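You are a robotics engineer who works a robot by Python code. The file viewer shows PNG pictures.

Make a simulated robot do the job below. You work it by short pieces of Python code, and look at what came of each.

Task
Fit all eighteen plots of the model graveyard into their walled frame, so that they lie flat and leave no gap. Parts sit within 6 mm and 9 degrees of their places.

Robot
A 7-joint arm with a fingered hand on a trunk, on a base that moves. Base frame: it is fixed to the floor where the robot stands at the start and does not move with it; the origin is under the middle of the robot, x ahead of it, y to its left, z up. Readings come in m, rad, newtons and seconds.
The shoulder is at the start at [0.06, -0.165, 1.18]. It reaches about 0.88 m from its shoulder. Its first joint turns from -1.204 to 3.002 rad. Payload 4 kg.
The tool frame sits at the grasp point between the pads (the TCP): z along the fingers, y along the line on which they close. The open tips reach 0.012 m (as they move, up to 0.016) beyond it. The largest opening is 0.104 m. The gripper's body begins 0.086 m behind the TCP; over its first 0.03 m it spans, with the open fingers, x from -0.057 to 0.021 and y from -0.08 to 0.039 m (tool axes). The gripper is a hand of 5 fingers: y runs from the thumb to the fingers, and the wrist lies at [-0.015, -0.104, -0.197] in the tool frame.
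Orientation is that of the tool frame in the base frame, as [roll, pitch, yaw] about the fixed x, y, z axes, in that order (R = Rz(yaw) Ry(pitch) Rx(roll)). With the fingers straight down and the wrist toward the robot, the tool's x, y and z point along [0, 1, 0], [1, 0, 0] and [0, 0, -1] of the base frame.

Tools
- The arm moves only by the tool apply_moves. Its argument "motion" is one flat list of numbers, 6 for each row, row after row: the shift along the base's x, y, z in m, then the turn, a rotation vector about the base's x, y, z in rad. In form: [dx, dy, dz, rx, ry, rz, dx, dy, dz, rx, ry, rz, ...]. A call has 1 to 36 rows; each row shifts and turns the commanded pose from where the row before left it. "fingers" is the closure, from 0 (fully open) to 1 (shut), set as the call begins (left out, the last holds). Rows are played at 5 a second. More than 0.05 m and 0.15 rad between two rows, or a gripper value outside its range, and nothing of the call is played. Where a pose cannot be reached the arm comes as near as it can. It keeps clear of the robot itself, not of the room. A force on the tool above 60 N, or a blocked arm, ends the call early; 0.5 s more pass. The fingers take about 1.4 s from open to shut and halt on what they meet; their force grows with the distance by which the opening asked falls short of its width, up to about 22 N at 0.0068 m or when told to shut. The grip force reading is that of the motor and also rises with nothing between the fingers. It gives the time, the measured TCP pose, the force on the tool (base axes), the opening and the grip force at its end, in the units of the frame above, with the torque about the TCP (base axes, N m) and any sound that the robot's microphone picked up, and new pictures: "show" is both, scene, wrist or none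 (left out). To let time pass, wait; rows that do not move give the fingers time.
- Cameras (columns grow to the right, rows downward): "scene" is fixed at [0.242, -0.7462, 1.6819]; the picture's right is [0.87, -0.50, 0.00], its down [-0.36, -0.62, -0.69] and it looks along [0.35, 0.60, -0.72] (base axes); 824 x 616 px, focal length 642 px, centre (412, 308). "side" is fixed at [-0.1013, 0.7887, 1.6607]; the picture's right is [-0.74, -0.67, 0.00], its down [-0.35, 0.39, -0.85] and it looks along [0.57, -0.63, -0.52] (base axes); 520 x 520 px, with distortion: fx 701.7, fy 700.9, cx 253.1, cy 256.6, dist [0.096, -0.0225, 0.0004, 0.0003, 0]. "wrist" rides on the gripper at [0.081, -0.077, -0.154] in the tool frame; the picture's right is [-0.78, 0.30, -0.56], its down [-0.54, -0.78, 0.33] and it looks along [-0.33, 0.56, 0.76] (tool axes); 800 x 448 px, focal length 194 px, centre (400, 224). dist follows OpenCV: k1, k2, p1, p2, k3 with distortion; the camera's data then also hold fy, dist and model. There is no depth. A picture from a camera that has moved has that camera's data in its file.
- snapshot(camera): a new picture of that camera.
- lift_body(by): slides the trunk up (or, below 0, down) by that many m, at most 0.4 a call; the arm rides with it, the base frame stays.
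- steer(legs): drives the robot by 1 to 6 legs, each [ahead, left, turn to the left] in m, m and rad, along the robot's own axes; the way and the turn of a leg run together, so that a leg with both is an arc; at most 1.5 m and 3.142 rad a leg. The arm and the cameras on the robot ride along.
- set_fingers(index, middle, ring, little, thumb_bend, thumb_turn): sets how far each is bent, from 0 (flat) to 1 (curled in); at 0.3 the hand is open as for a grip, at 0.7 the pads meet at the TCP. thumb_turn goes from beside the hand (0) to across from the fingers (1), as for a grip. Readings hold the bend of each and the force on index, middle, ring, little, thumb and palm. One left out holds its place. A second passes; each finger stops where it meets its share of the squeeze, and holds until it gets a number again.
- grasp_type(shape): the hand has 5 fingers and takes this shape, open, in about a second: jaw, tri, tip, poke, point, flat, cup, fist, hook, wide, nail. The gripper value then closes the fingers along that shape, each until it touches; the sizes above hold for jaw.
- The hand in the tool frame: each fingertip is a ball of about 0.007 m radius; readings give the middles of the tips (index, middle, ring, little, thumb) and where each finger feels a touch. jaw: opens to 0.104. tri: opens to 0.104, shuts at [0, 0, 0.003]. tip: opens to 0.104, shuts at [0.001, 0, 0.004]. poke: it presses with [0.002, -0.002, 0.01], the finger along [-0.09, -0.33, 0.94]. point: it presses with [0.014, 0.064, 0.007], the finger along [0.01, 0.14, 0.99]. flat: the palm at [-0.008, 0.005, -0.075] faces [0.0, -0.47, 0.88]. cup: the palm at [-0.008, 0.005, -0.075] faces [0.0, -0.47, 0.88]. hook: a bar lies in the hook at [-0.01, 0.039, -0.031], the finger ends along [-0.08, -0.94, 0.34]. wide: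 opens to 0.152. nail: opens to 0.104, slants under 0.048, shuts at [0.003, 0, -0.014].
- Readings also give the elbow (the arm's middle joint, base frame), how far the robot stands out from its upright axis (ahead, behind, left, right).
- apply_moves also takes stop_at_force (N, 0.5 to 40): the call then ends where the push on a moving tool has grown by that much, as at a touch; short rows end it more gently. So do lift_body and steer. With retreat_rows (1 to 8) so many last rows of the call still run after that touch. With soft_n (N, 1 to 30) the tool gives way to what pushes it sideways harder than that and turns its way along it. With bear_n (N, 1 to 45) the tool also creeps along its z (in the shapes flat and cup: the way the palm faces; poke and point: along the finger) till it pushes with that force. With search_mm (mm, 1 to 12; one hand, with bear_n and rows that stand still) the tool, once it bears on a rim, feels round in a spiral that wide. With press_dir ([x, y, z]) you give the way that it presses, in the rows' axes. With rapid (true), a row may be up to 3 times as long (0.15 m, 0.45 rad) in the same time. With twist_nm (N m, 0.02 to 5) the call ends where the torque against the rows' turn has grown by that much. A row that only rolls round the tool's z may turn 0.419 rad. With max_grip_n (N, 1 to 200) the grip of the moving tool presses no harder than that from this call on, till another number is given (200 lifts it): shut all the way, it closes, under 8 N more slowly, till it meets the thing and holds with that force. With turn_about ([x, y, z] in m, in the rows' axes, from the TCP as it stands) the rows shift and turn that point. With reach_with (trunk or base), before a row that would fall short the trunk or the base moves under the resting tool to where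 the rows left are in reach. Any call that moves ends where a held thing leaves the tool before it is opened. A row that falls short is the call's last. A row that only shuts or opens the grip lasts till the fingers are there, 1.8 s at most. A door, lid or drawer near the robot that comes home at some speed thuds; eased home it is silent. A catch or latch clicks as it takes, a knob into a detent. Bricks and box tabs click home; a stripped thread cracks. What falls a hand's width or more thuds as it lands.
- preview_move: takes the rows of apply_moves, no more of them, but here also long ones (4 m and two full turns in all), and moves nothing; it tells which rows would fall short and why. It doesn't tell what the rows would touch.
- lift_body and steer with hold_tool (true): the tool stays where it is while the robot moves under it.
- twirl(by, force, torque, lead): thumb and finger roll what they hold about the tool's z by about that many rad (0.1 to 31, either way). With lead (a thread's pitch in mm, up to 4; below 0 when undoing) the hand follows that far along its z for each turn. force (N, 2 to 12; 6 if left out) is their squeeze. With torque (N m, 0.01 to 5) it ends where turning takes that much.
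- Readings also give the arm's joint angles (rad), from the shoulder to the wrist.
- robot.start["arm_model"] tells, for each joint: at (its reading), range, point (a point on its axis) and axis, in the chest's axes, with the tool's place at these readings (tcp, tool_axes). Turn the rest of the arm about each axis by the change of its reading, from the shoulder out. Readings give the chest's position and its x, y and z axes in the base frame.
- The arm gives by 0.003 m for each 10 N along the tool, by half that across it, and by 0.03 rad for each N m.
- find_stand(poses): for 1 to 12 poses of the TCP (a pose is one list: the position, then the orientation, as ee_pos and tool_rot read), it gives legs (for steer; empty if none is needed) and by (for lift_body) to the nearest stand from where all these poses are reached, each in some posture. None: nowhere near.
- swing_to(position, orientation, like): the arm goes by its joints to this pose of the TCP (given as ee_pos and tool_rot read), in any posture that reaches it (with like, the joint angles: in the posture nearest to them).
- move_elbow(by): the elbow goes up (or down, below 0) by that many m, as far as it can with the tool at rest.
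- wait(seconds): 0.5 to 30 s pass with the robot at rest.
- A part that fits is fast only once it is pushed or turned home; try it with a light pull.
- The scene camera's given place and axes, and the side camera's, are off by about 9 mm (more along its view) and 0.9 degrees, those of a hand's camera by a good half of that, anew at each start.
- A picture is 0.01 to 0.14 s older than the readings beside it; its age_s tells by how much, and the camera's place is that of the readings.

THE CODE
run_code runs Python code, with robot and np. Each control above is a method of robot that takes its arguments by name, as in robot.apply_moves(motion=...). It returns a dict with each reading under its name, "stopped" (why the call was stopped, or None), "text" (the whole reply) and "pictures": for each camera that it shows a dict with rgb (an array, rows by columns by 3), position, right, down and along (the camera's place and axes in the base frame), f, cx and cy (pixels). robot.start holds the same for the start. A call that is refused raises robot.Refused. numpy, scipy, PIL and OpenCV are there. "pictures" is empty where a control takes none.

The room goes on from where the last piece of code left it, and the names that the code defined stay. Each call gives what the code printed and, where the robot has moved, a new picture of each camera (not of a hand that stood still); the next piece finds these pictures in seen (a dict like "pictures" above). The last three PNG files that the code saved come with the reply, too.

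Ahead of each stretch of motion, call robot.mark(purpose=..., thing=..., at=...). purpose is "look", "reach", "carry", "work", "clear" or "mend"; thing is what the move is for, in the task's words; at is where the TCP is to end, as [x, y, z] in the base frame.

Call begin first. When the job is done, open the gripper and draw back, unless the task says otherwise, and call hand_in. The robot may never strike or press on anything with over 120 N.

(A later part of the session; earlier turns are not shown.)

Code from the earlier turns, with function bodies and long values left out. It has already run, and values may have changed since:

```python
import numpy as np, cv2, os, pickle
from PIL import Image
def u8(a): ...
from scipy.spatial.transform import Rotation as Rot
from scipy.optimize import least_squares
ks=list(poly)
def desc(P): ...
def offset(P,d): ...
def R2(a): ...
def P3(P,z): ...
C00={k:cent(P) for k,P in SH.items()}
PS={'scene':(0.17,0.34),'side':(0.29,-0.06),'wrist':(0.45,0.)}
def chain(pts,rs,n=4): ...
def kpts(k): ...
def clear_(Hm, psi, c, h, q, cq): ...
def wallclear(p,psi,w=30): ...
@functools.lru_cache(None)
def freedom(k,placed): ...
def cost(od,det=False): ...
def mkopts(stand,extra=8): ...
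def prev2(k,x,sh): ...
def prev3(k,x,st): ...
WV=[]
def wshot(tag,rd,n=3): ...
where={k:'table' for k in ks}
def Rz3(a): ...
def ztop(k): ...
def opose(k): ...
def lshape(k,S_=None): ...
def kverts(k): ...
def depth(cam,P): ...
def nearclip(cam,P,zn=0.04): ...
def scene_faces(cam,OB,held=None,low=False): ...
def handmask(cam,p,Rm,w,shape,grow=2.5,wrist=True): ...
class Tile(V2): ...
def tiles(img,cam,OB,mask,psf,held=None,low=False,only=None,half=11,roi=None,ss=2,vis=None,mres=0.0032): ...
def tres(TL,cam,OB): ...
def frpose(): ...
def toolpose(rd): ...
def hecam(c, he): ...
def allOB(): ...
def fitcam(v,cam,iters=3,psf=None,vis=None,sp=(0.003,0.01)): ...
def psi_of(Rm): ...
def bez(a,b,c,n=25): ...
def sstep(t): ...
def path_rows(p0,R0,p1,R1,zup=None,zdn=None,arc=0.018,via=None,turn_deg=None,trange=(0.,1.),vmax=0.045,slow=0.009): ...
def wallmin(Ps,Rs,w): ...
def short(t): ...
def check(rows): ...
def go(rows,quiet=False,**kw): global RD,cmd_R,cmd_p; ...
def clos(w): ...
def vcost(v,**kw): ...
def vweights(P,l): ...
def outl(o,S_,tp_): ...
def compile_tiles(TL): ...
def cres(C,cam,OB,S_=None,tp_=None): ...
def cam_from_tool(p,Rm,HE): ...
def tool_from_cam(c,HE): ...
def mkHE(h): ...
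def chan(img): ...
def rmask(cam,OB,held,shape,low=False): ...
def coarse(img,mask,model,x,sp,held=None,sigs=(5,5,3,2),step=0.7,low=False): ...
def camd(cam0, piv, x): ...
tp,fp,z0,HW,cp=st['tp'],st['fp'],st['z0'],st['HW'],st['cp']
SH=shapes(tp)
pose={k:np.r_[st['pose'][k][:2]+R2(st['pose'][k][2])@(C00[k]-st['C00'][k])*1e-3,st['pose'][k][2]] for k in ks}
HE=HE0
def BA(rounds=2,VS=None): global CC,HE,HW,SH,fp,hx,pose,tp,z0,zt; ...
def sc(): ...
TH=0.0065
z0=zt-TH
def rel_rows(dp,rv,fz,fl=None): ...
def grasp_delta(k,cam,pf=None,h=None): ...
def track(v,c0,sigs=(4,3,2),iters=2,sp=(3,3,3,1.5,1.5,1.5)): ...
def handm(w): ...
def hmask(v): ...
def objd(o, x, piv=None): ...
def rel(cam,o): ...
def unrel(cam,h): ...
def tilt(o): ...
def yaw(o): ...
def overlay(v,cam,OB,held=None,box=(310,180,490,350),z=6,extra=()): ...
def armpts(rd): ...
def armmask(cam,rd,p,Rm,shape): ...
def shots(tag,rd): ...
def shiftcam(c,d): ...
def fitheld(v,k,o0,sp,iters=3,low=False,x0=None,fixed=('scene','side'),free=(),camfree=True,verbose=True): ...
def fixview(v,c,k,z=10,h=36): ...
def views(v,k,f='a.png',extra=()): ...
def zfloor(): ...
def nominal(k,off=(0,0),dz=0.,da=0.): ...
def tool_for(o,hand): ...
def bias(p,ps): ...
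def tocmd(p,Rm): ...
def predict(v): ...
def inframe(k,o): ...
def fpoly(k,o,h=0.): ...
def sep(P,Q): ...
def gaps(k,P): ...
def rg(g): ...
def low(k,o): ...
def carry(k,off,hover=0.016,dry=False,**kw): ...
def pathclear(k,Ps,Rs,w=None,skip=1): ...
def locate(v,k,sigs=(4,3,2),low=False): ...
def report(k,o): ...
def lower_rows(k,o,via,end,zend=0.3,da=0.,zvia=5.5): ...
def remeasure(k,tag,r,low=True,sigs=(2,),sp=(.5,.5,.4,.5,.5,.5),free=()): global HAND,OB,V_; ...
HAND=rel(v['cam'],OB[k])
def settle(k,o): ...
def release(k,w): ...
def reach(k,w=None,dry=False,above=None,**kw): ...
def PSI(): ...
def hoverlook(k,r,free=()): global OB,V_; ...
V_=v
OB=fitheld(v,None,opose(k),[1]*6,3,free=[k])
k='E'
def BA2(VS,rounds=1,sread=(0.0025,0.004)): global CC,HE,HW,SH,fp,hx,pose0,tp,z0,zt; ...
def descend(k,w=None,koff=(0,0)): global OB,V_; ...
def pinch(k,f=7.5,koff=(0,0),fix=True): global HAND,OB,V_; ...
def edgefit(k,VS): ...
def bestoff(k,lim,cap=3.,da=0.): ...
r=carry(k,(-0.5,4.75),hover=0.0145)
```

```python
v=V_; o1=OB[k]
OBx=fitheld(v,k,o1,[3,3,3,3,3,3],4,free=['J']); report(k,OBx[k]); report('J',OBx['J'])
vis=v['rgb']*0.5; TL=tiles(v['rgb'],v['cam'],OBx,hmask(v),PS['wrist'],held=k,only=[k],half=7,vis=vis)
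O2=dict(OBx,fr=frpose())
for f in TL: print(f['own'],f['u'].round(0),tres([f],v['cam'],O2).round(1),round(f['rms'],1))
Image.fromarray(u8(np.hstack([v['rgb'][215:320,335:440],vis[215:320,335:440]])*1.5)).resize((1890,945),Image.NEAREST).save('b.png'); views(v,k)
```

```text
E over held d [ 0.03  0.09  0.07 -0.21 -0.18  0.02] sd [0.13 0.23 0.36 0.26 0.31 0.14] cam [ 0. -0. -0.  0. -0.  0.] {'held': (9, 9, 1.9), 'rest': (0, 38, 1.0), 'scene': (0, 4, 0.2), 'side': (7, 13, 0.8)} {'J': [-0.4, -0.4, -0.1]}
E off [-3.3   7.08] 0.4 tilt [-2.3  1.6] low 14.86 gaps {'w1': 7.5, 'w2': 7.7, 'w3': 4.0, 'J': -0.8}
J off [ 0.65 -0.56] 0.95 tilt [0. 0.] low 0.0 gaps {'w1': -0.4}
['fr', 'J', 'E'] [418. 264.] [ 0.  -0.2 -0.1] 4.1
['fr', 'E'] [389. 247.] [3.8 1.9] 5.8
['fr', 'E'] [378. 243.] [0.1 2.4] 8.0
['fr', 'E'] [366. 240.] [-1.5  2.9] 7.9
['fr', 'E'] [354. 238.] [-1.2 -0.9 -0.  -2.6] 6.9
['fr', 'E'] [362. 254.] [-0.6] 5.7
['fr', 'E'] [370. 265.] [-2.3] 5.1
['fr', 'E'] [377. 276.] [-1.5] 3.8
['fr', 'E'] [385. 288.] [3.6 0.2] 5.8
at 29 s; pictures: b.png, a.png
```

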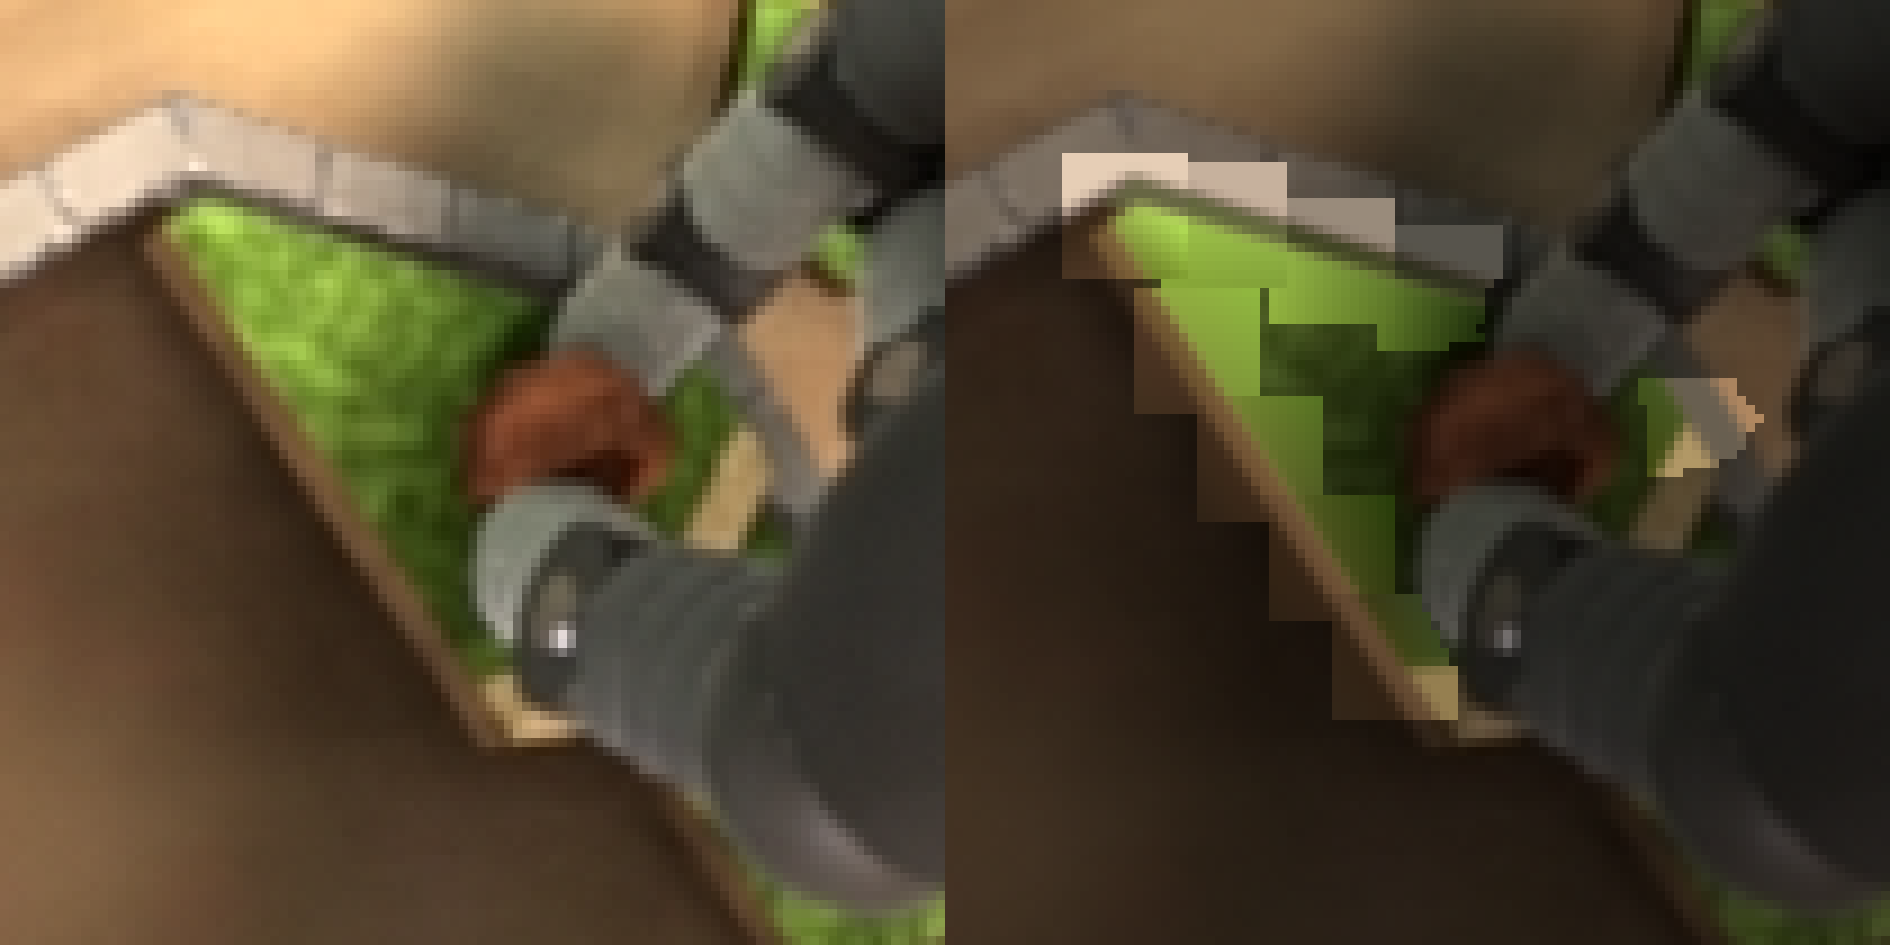

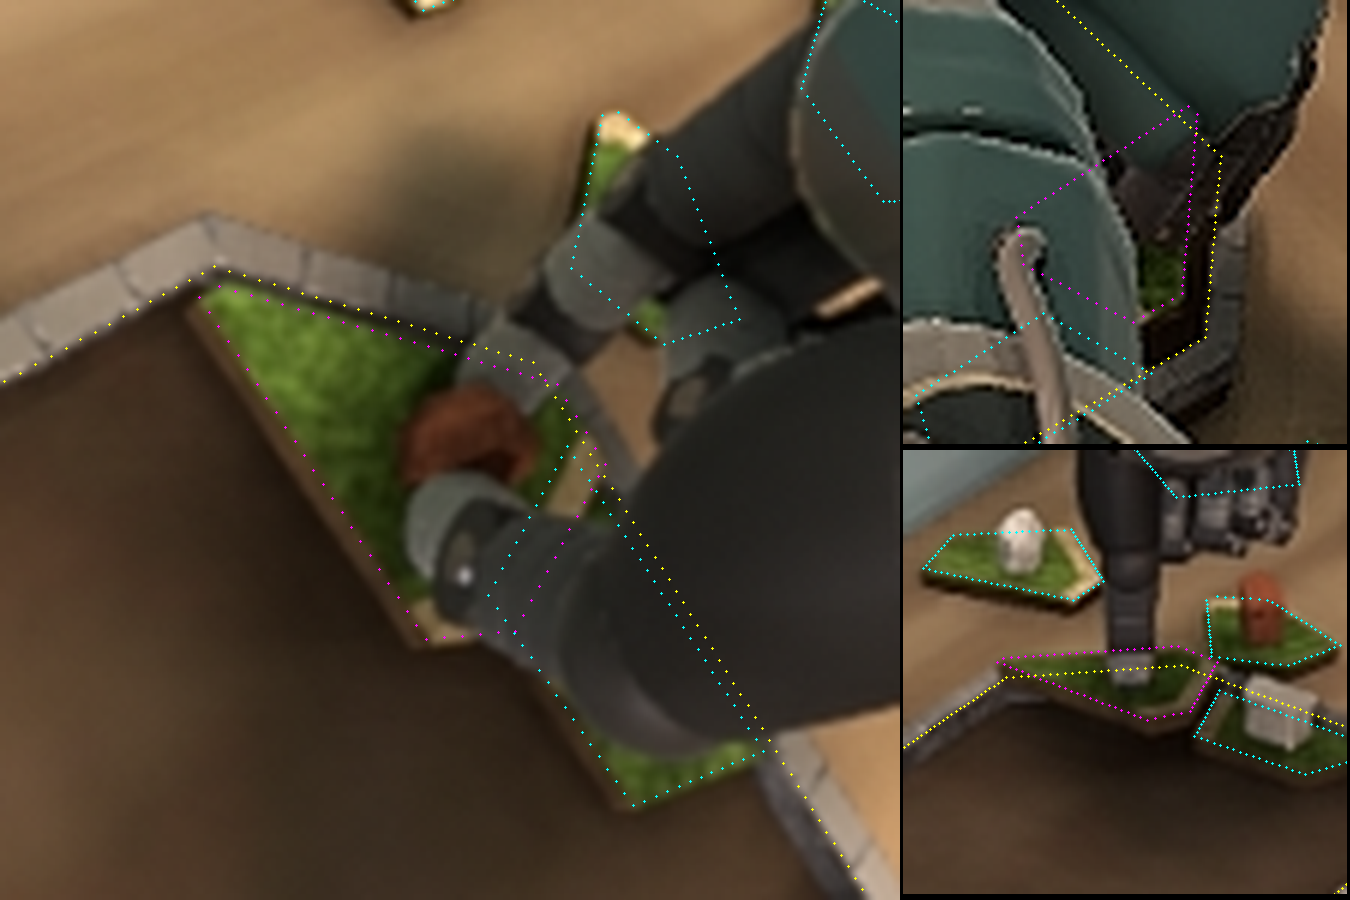

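```python
EO={k:np.zeros(len(SH[k])) for k in ks}
def edgefit(k,VS,apply=True,s0=0.35):
    S0=SH[k].copy(); w0=where[k]; where[k]='table'; x=np.zeros(len(S0)+3); o0=opose(k)
    mk=lambda x:objd(o0,np.r_[x[-3:-1],0,0,0,x[-1]])
    for it in range(2):
        Cs=[]; SH[k]=offset(S0,x[:-3])
        for v in VS:
            OBv=dict(v['OB']); OBv[k]=mk(x); Cs.append((compile_tiles([f for f in tiles(v['rgb'],v['cam'],OBv,hmask(v),PS['wrist'],half=5,only=[k]) if f['own']==[k]]),v['cam'],OBv))
        def R(x):
            S_=dict(SH); S_[k]=offset(S0,x[:-3]); return np.concatenate([cres(C,c,dict(O,**{k:mk(x)}),S_,tp)*0.7 for C,c,O in Cs]+[x[:-3]/s0,x[-3:]/0.5])
        o=least_squares(R,x,loss='soft_l1',f_scale=1.5); x=o.x
    where[k]=w0; SH[k]=offset(S0,x[:-3]) if apply else S0
    if apply:
        EO[k]+=x[:-3]; oo=mk(x); pose[k]=np.r_[oo[1][:2],yaw(oo)]
    print(k,'edges',x[:-3].round(2),'pose',x[-3:].round(2))
edgefit('E',[v for v in WV if v['tag'] in('E hover','E down')])
v=V_; OB=fitheld(v,k,o1,[2,2,2,2,2,2],4,free=['J']); report(k,OB[k]); report('J',OB['J']); HAND=rel(v['cam'],OB[k]); views(v,k)
pose['J']=np.r_[OB['J'][1][:2],yaw(OB['J'])]
print(rg(gaps('E',SH['E'])),bestoff('E',1.5),bestoff('E',5))
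```

```text
E edges [0.64 0.04 0.15 0.45 0.11 0.04] pose [ 0.11  0.06 -0.27]
E over held d [-0.41  0.06  0.34  1.16  0.13  0.12] sd [0.13 0.21 0.35 0.22 0.28 0.15] cam [ 0.  0. -0. -0.  0.  0.] {'held': (10, 10, 1.9), 'rest': (0, 38, 1.0), 'scene': (0, 4, 0.2), 'side': (6, 12, 0.6)} {'J': [-0.5, -0.5, -0.0]}
E off [-3.74  7.08] 0.49 tilt [-1.7 -1. ] low 15.59 gaps {'w1': 7.2, 'w3': 4.4, 'J': -1.1}
J off [ 0.56 -0.62] 1.08 tilt [0. 0.] low 0.0 gaps {'w1': -0.5}
{'w1': 0.2, 'w2': 0.8, 'w3': 0.6, 'J': 0.4} ((0.0, 0.75), {'w1': 0.9, 'w2': 1.3, 'w3': 0.6, 'J': 0.6}) ((-0.75, 4.75), {'w1': 4.9, 'w2': 4.6, 'w3': 1.4, 'J': 1.2})
at 29 s; pictures: a.png
```

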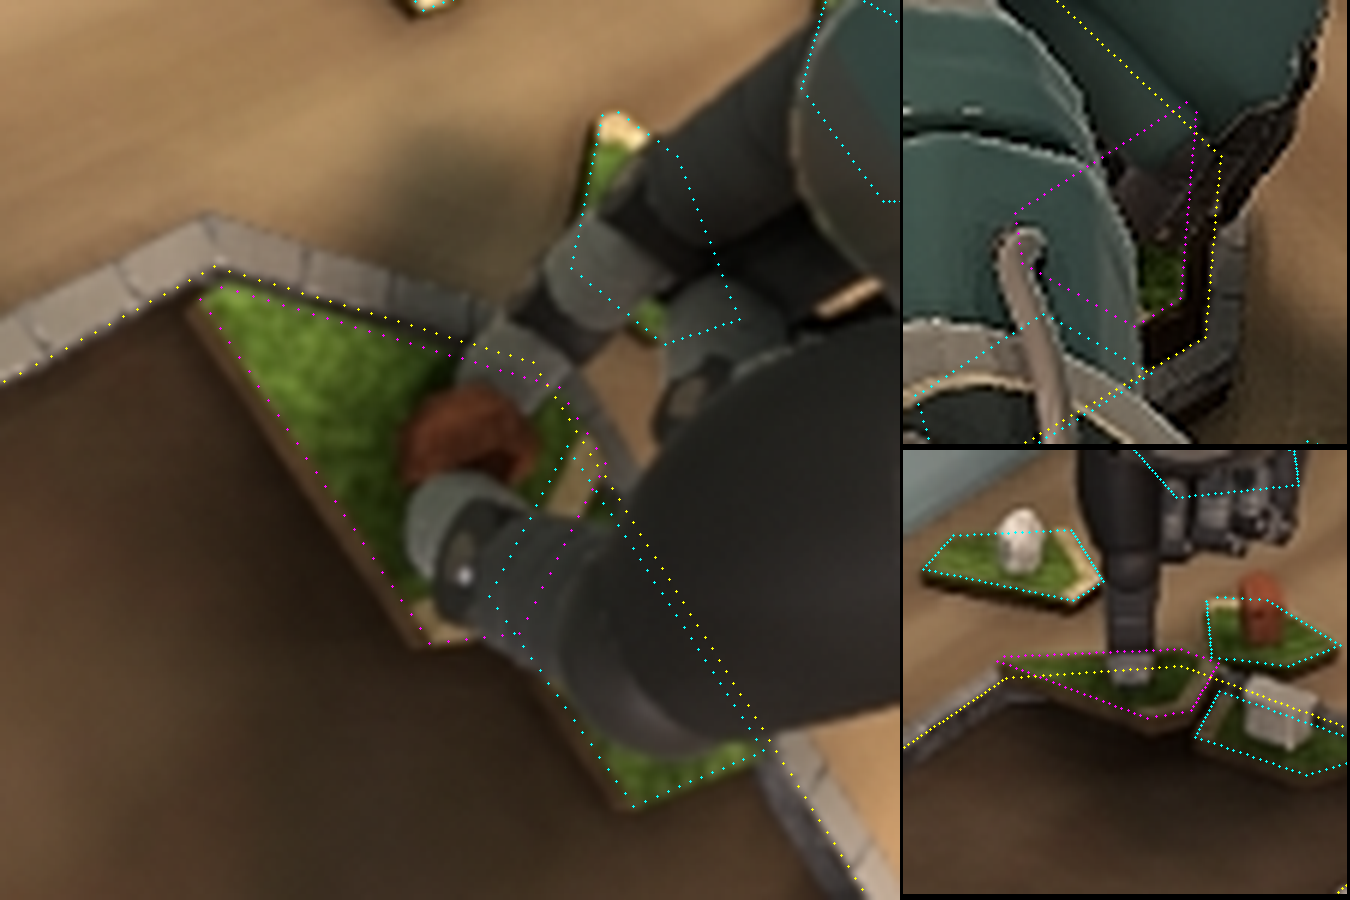

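```python
def wp_rows(k,wps):
    p0,R0=tool_from_cam(V_['cam'],HE); rows=[]
    for w in wps:
        off,z=w[:2]; da=np.radians(w[2]) if len(w)>2 else 0.
        p,Rm=tool_for(nominal(k,off,z*1e-3,da),HAND); rows.append(np.r_[p-p0,Rot.from_matrix(Rm@R0.T).as_rotvec()]); p0,R0=p,Rm
    return np.array(rows)
def shrink(k,f=0.6):
    global HAND
    o=OB[k]; Ry=Rz3(yaw(o)); rv=Rot.from_matrix(o[0]@Ry.T).as_rotvec(); OB[k]=(Rot.from_rotvec(rv*f).as_matrix()@Ry,o[1]); HAND=rel(V_['cam'],OB[k])
shrink(k)
print(rg(gaps('E',SH['E']+[-1.6,8])))
rows=wp_rows(k,[((-1.6,8),13),((-1.6,8),8),((-1.6,8),3.5),((-1.4,7),1.5)]); print((rows*1e3).round(1))
r=go(rows); o=remeasure(k,'low',r,free=['J']); report('J',OB['J']); views(V_,k)
```

```text
{'w2': 7.5, 'w3': 2.2, 'J': 1.5}
[[  2.3   1.2  -3.6 -10.2  18.3  -8.6]
 [  0.    0.   -5.    0.    0.    0. ]
 [  0.    0.   -4.5   0.    0.    0. ]
 [  0.3  -1.   -2.    0.    0.    0. ]]
t29.8 p[ 0.716  -0.2315  0.8863] psi-55.9 err[-1.1  1.9  2.9] [3. 1. 2.] F[-0.3, 0.2, -1.3] w14.6 g7.6 ff6.3,0.0,0.1,6.3 elb[ 0.49 -0.43  1.11] q[ 0.92  1.   -1.22  1.98  0.61 -1.81  2.04] {'touch': [[0.0011, 0.0056, 0.0037], None, None, None, [0.0003, -0.0096, 0.0017]], "joints allow a turn about the tool's z of": [1.047, -4.712]}
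E low fit 0.89 6.2 36 vision-reading [-0.1 -1.6 -1.2] [ 0. -3. -0.] vision-cmd [-1.3  0.3  1.7]
E low held d [-0.25  0.08  0.17  0.37 -0.1   0.08] sd [0.13 0.17 0.24 0.2  0.24 0.15] cam [ 0.   0.  -0.3 -0.5  0.1  0.1] {'held': (10, 10, 1.4), 'rest': (0, 34, 1.0), 'scene': (0, 5, 0.2), 'side': (7, 13, 0.6)} {'J': [-0.3, -0.6, -0.2]}
E off [-0.31  6.77] 0.16 tilt [-0.2 -0.8] low 2.19 gaps {'w1': 7.0, 'w2': 5.7, 'w3': 1.0, 'J': 2.4}
J off [ 0.25 -1.17] 0.63 tilt [0. 0.] low 0.0 gaps {'w1': -0.8}
at 30 s; pictures: scene, wrist, side, a.png
```

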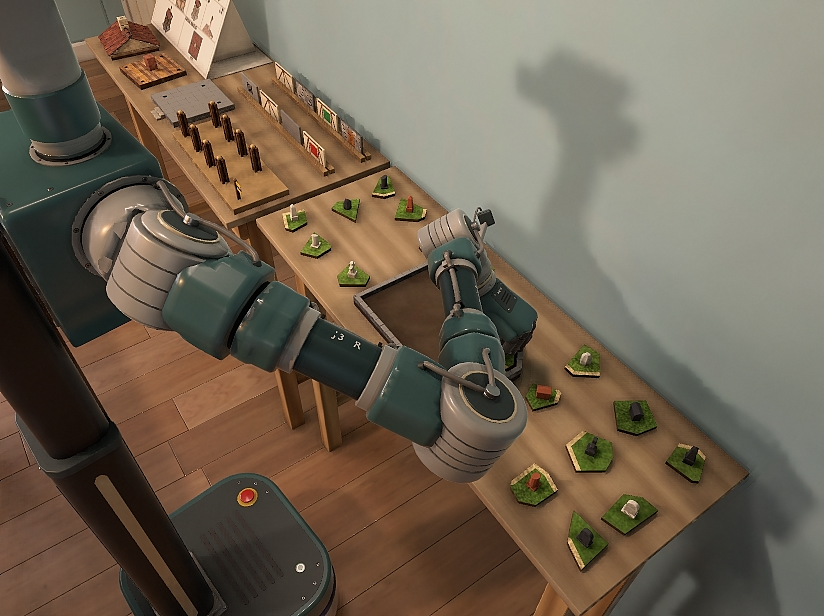

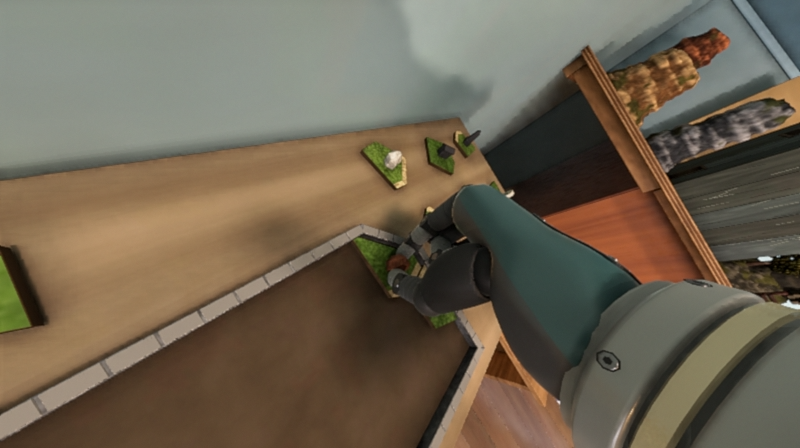

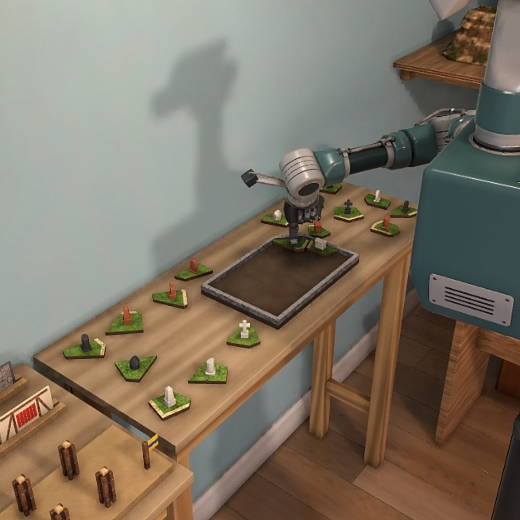

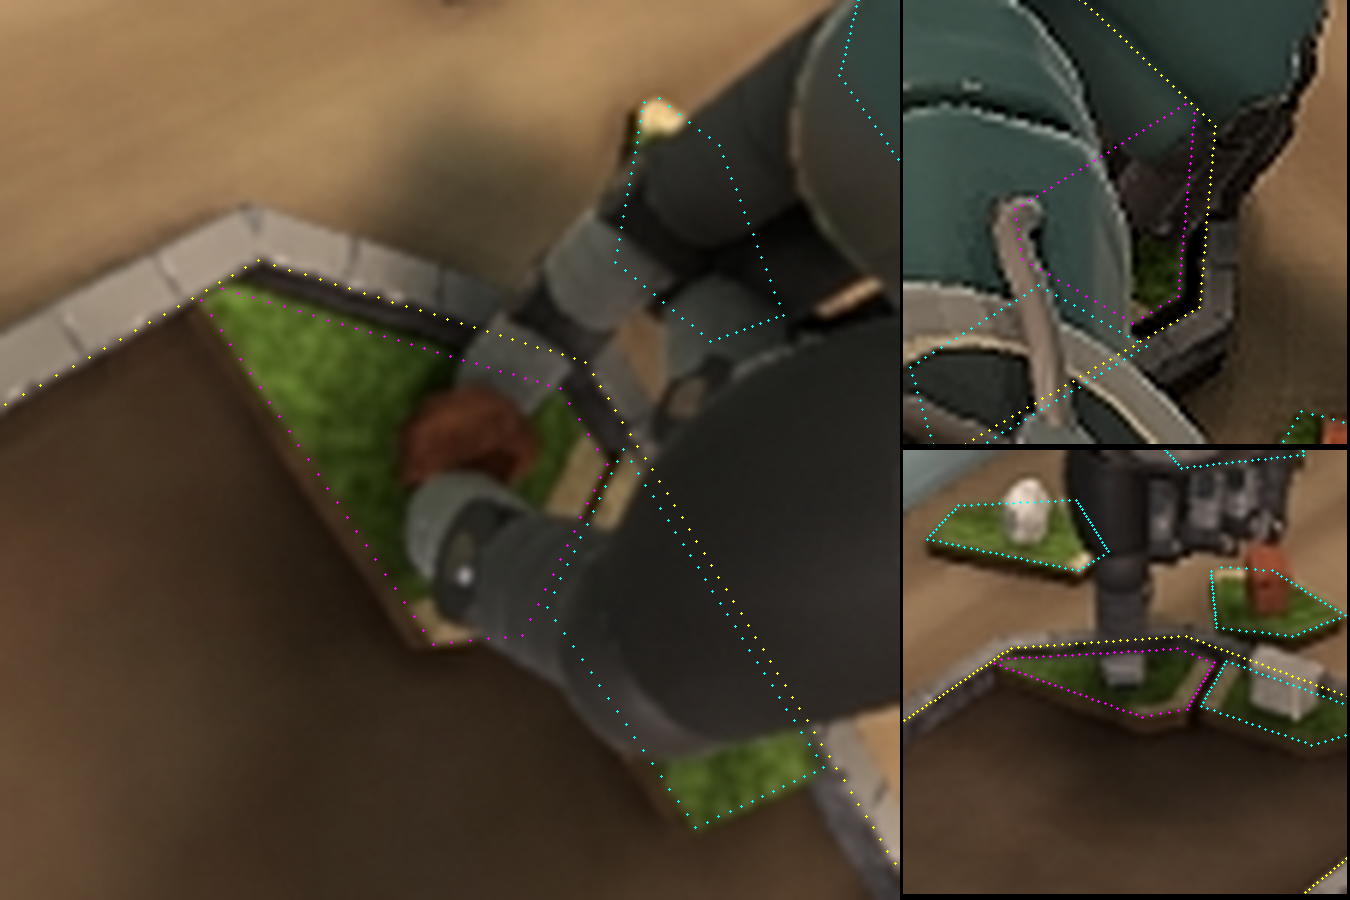

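```python
rows=wp_rows(k,[((-0.3,3.5),1.5),((-0.1,0.8),0.8),((0,0.0),-0.3)]); print((rows*1e3).round(1))
r=go(rows); o=remeasure(k,'set',r,free=['J']); report('J',OB['J']); views(V_,k)
```

```text
[[  0.3  -3.1  -1.1 -13.8   4.1  -2.9]
 [  0.4  -2.7  -0.7   0.    0.    0. ]
 [  0.2  -0.8  -1.1   0.    0.    0. ]]
t30.7 p[ 0.7173 -0.236   0.8829] psi-55.9 err[-0.7  4.   2.5] [1. 5. 5.] F[-0.1, 2.2, 3.0] w14.7 g7.4 ff5.8,0.1,0.0,7.7 elb[ 0.48 -0.43  1.11] q[ 0.92  1.   -1.22  1.96  0.61 -1.81  2.03] {'touch': [[0.0011, 0.0052, 0.0037], None, None, None, [0.0007, -0.0101, 0.0021]], "joints allow a turn about the tool's z of": [1.047, -4.712]}
E set fit 1.07 5.9 36 vision-reading [-0.7 -1.4  0.2] [ 1. -1.  1.] vision-cmd [-1.5  2.5  2.7]
E set held d [ 0.14  0.68  0.36 -0.21 -0.48  0.09] sd [0.12 0.2  0.26 0.19 0.24 0.13] cam [ 0.   0.  -0.2 -0.6  0.4  0. ] {'held': (10, 10, 1.3), 'rest': (0, 33, 1.2), 'scene': (0, 5, 0.2), 'side': (8, 13, 0.6)} {'J': [-0.3, -0.5, -0.2]}
E off [0.11 2.91] 0.42 tilt [-0.6  0.3] low 0.91 gaps {'w1': 2.9, 'w2': 2.5, 'w3': 0.6, 'J': 1.6}
J off [ 0.26 -1.1 ] 0.73 tilt [0. 0.] low 0.0 gaps {'w1': -0.8}
at 31 s; pictures: scene, wrist, side, a.png
```

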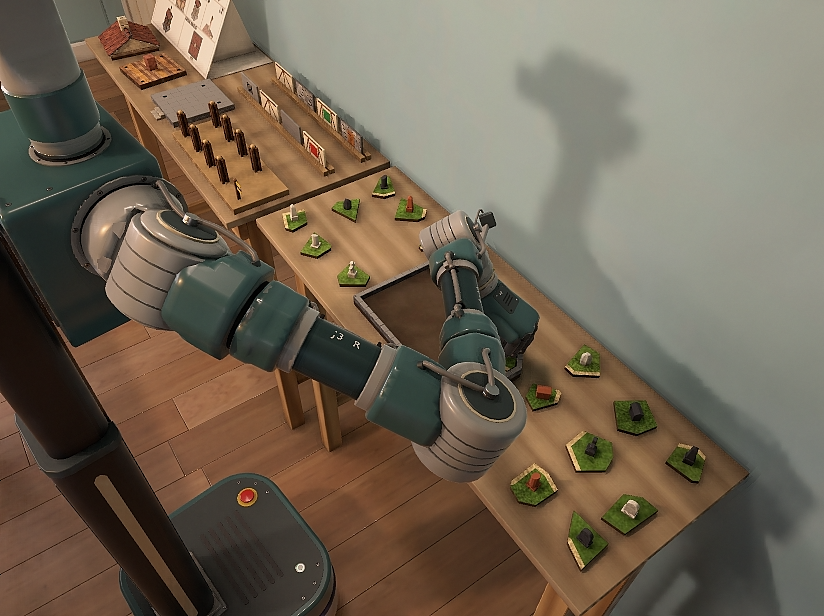

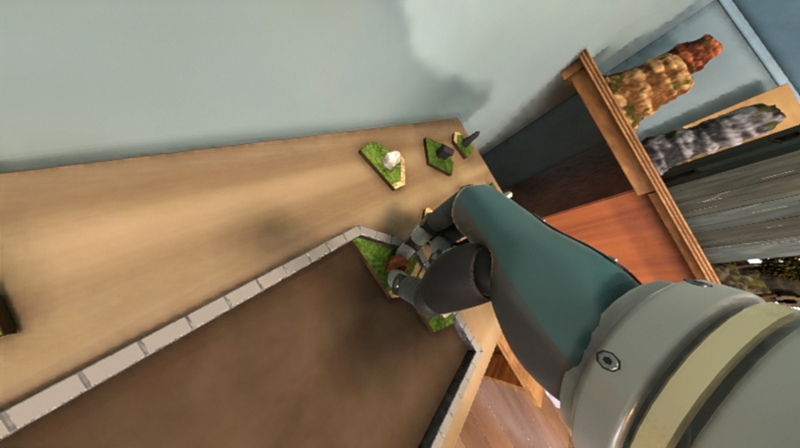

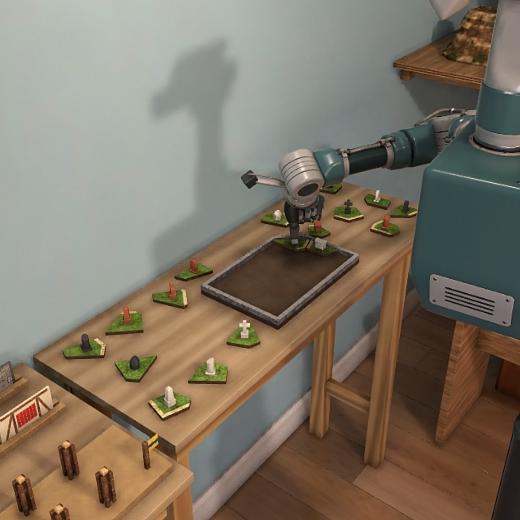

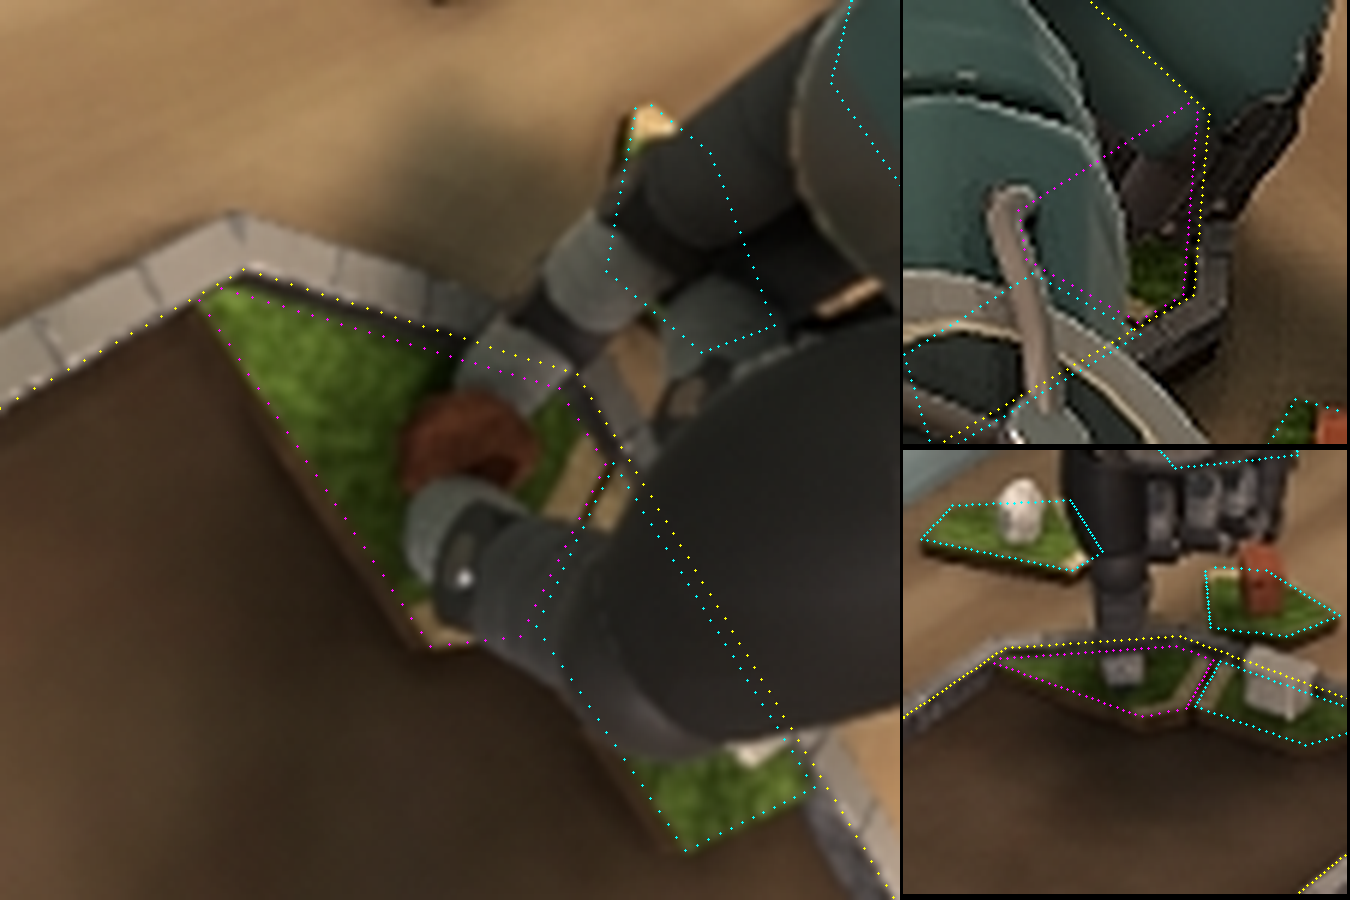

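```python
DF=0.0097
r=go([[0,-0.0005,0.0011,0,0,0],[0,-0.0007,0,0,0,0]]); o=remeasure(k,'set2',r,free=['J']); report('J',OB['J']); views(V_,k)
```

```text
t31.4 p[ 0.7169 -0.2388  0.8843] psi-55.9 err[-1.1  2.4  2.8] [1. 7. 5.] F[0.6, 0.7, 1.1] w14.7 g7.8 ff6.1,0.0,0.1,6.8 elb[ 0.48 -0.43  1.11] q[ 0.91  1.01 -1.22  1.97  0.61 -1.81  2.03] {'touch': [[0.0012, 0.005, 0.0033], None, None, None, [0.0008, -0.0105, 0.0023]], "joints allow a turn about the tool's z of": [1.047, -4.712]}
E set2 fit 1.03 5.9 35 vision-reading [-1.2 -1.6 -0.4] [ 1. -1. -0.] vision-cmd [-2.3  0.7  2.4]
E set2 held d [ 0.13  0.57 -0.34  0.32 -0.08 -0.04] sd [0.13 0.2  0.27 0.22 0.28 0.16] cam [ 0.1  0.1 -0.4 -0.8  0.3  0.1] {'held': (10, 10, 0.9), 'rest': (0, 33, 1.2), 'scene': (0, 6, 0.2), 'side': (7, 12, 0.6)} {'J': [-0.1, 0.0, -0.2]}
E off [-0.83  0.58] 0.27 tilt [-0.8 -0.5] low 0.73 gaps {'w1': 0.7, 'w2': 1.6, 'w3': 1.5, 'J': 0.0}
J off [ 0.44 -0.61] 0.75 tilt [0. 0.] low 0.0 gaps {'w1': -0.3}
at 31 s; pictures: scene, wrist, side, a.png
```

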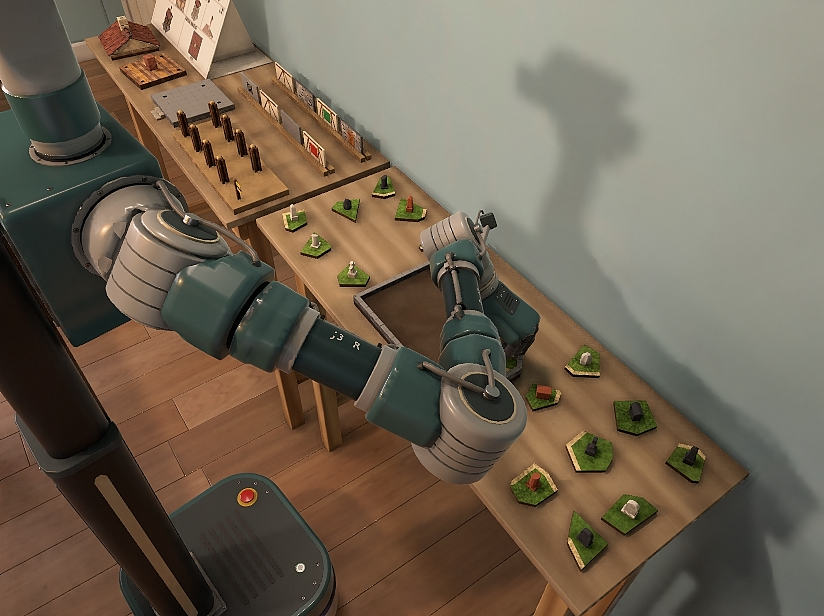

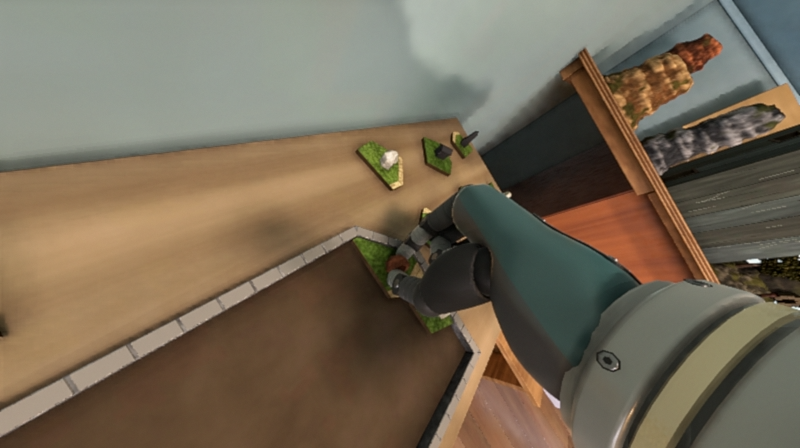

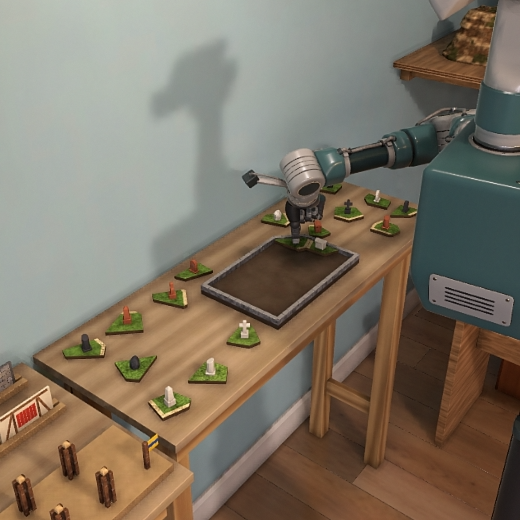

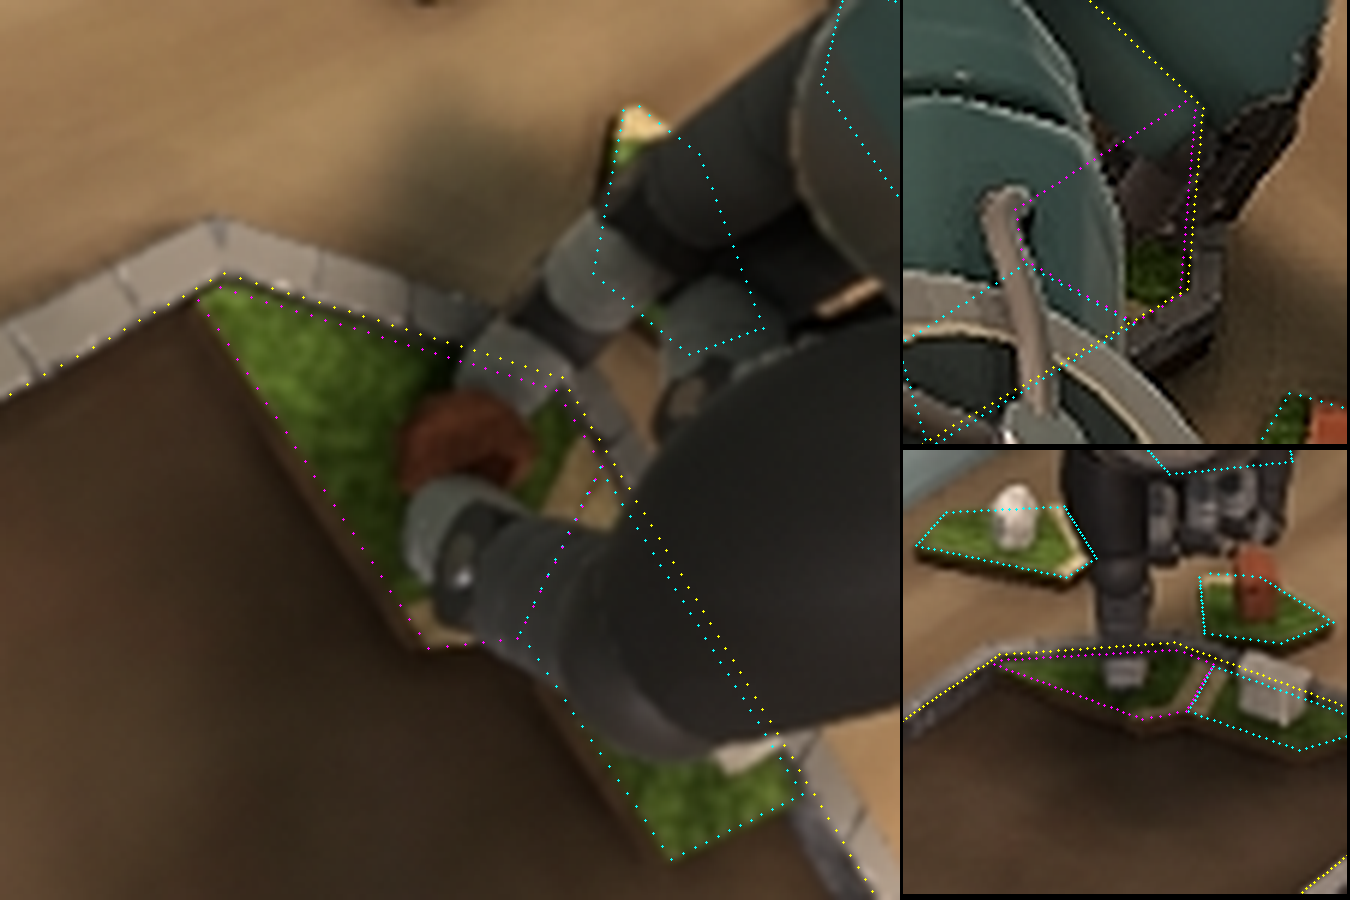

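```python
r=go([[0.0012,-0.0005,0,0,0,0],[0.0002,-0.0001,-0.0006,0,0,0]]); o=remeasure(k,'set3',r,sigs=None,free=['J'])
def letgo(k,w,free=()):
    global V_,OB
    r=release(k,w); V_=v=shots(k+' open',r); cam=locate(v,None,sigs=None); fr=[k]+list(free); OB=fitheld(v,None,opose(k),[1]*6,3,free=fr)
    for q in fr: pose[q]=np.r_[OB[q][1][:2],yaw(OB[q])]
    for q in fr: report(q,opose(q))
    views(v,k,'b.png')
if abs(inframe(k,o)[0]).max()<1.0 and low(k,o)<1.2: letgo(k,24,['J'])
```

```text
t31.9 p[ 0.7168 -0.2395  0.8857] psi-55.9 err[-2.6  2.3  4.8] [1. 7. 5.] F[-2.0, 2.7, 1.4] w14.7 g8.0 ff5.2,0.0,0.0,7.9 elb[ 0.48 -0.44  1.12] q[ 0.91  1.01 -1.22  1.96  0.61 -1.81  2.02] {'touch': [[0.001, 0.0052, 0.0038], None, None, None, [-0.0005, -0.0096, 0.0025]], "joints allow a turn about the tool's z of": [1.047, -4.712]}
E set3 fit 1.05 7.3 35 vision-reading [-0.6 -1.1 -1.5] [2. 2. 1.] vision-cmd [-3.2  1.2  3.2]
E set3 held d [-0.1   0.28 -0.41  0.05 -0.13 -0.12] sd [0.12 0.19 0.28 0.2  0.27 0.14] cam [ 0.2  0.2 -0.5 -0.4 -0.3 -0.2] {'held': (10, 10, 0.9), 'rest': (0, 33, 1.0), 'scene': (0, 7, 0.2), 'side': (7, 12, 0.6)} {'J': [-0.3, -0.1, -0.1]}
E off [-0.56  0.57] 0.09 tilt [-1.  -0.8] low 0.69 gaps {'w1': 0.8, 'w2': 1.5, 'w3': 1.1, 'J': 0.2}
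t33.3 p[ 0.7185 -0.2412  0.8826] psi-55.9 err[-0.9  0.6  1.7] [1. 7. 5.] F[-0.7, 1.8, 0.5] w20.2 g0.1 ff1.9,0.0,0.0,0.3 elb[ 0.48 -0.44  1.12] q[ 0.91  1.01 -1.22  1.96  0.61 -1.81  2.02] {'mean force': [-0.84, 1.38, 1.34], 'touch': [[0.0041, 0.0151, 0.0103], None, None, None, None], "joints allow a turn about the tool's z of": [1.047, -4.712]}
E open fit 1.08 7.0 45 vision-reading [-0.9 -0.2 -1. ] [-4. -1. -1.] vision-cmd [-1.8  0.4  0.6]
E open held d [0. 0. 0. 0. 0. 0.] sd [1. 1. 1. 1. 1. 1.] cam [-0.1  0.2  0.5 -0.1  0.4  0.1] {'rest': (0, 41, 1.1), 'scene': (0, 6, 0.2), 'side': (0, 14, 0.6)} {'E': [0.2, -0.7, -0.1], 'J': [-0.0, -0.1, -0.3]}
E off [-0.26 -0.06] -0.17 tilt [0. 0.] low 0.0 gaps {'w1': 0.1, 'w2': 0.8, 'w3': 0.8, 'J': 0.4}
J off [ 0.53 -0.75] 0.44 tilt [0. 0.] low 0.0 gaps {'w1': -0.2, 'E': 0.4}
at 33 s; pictures: scene, wrist, side, b.png
```

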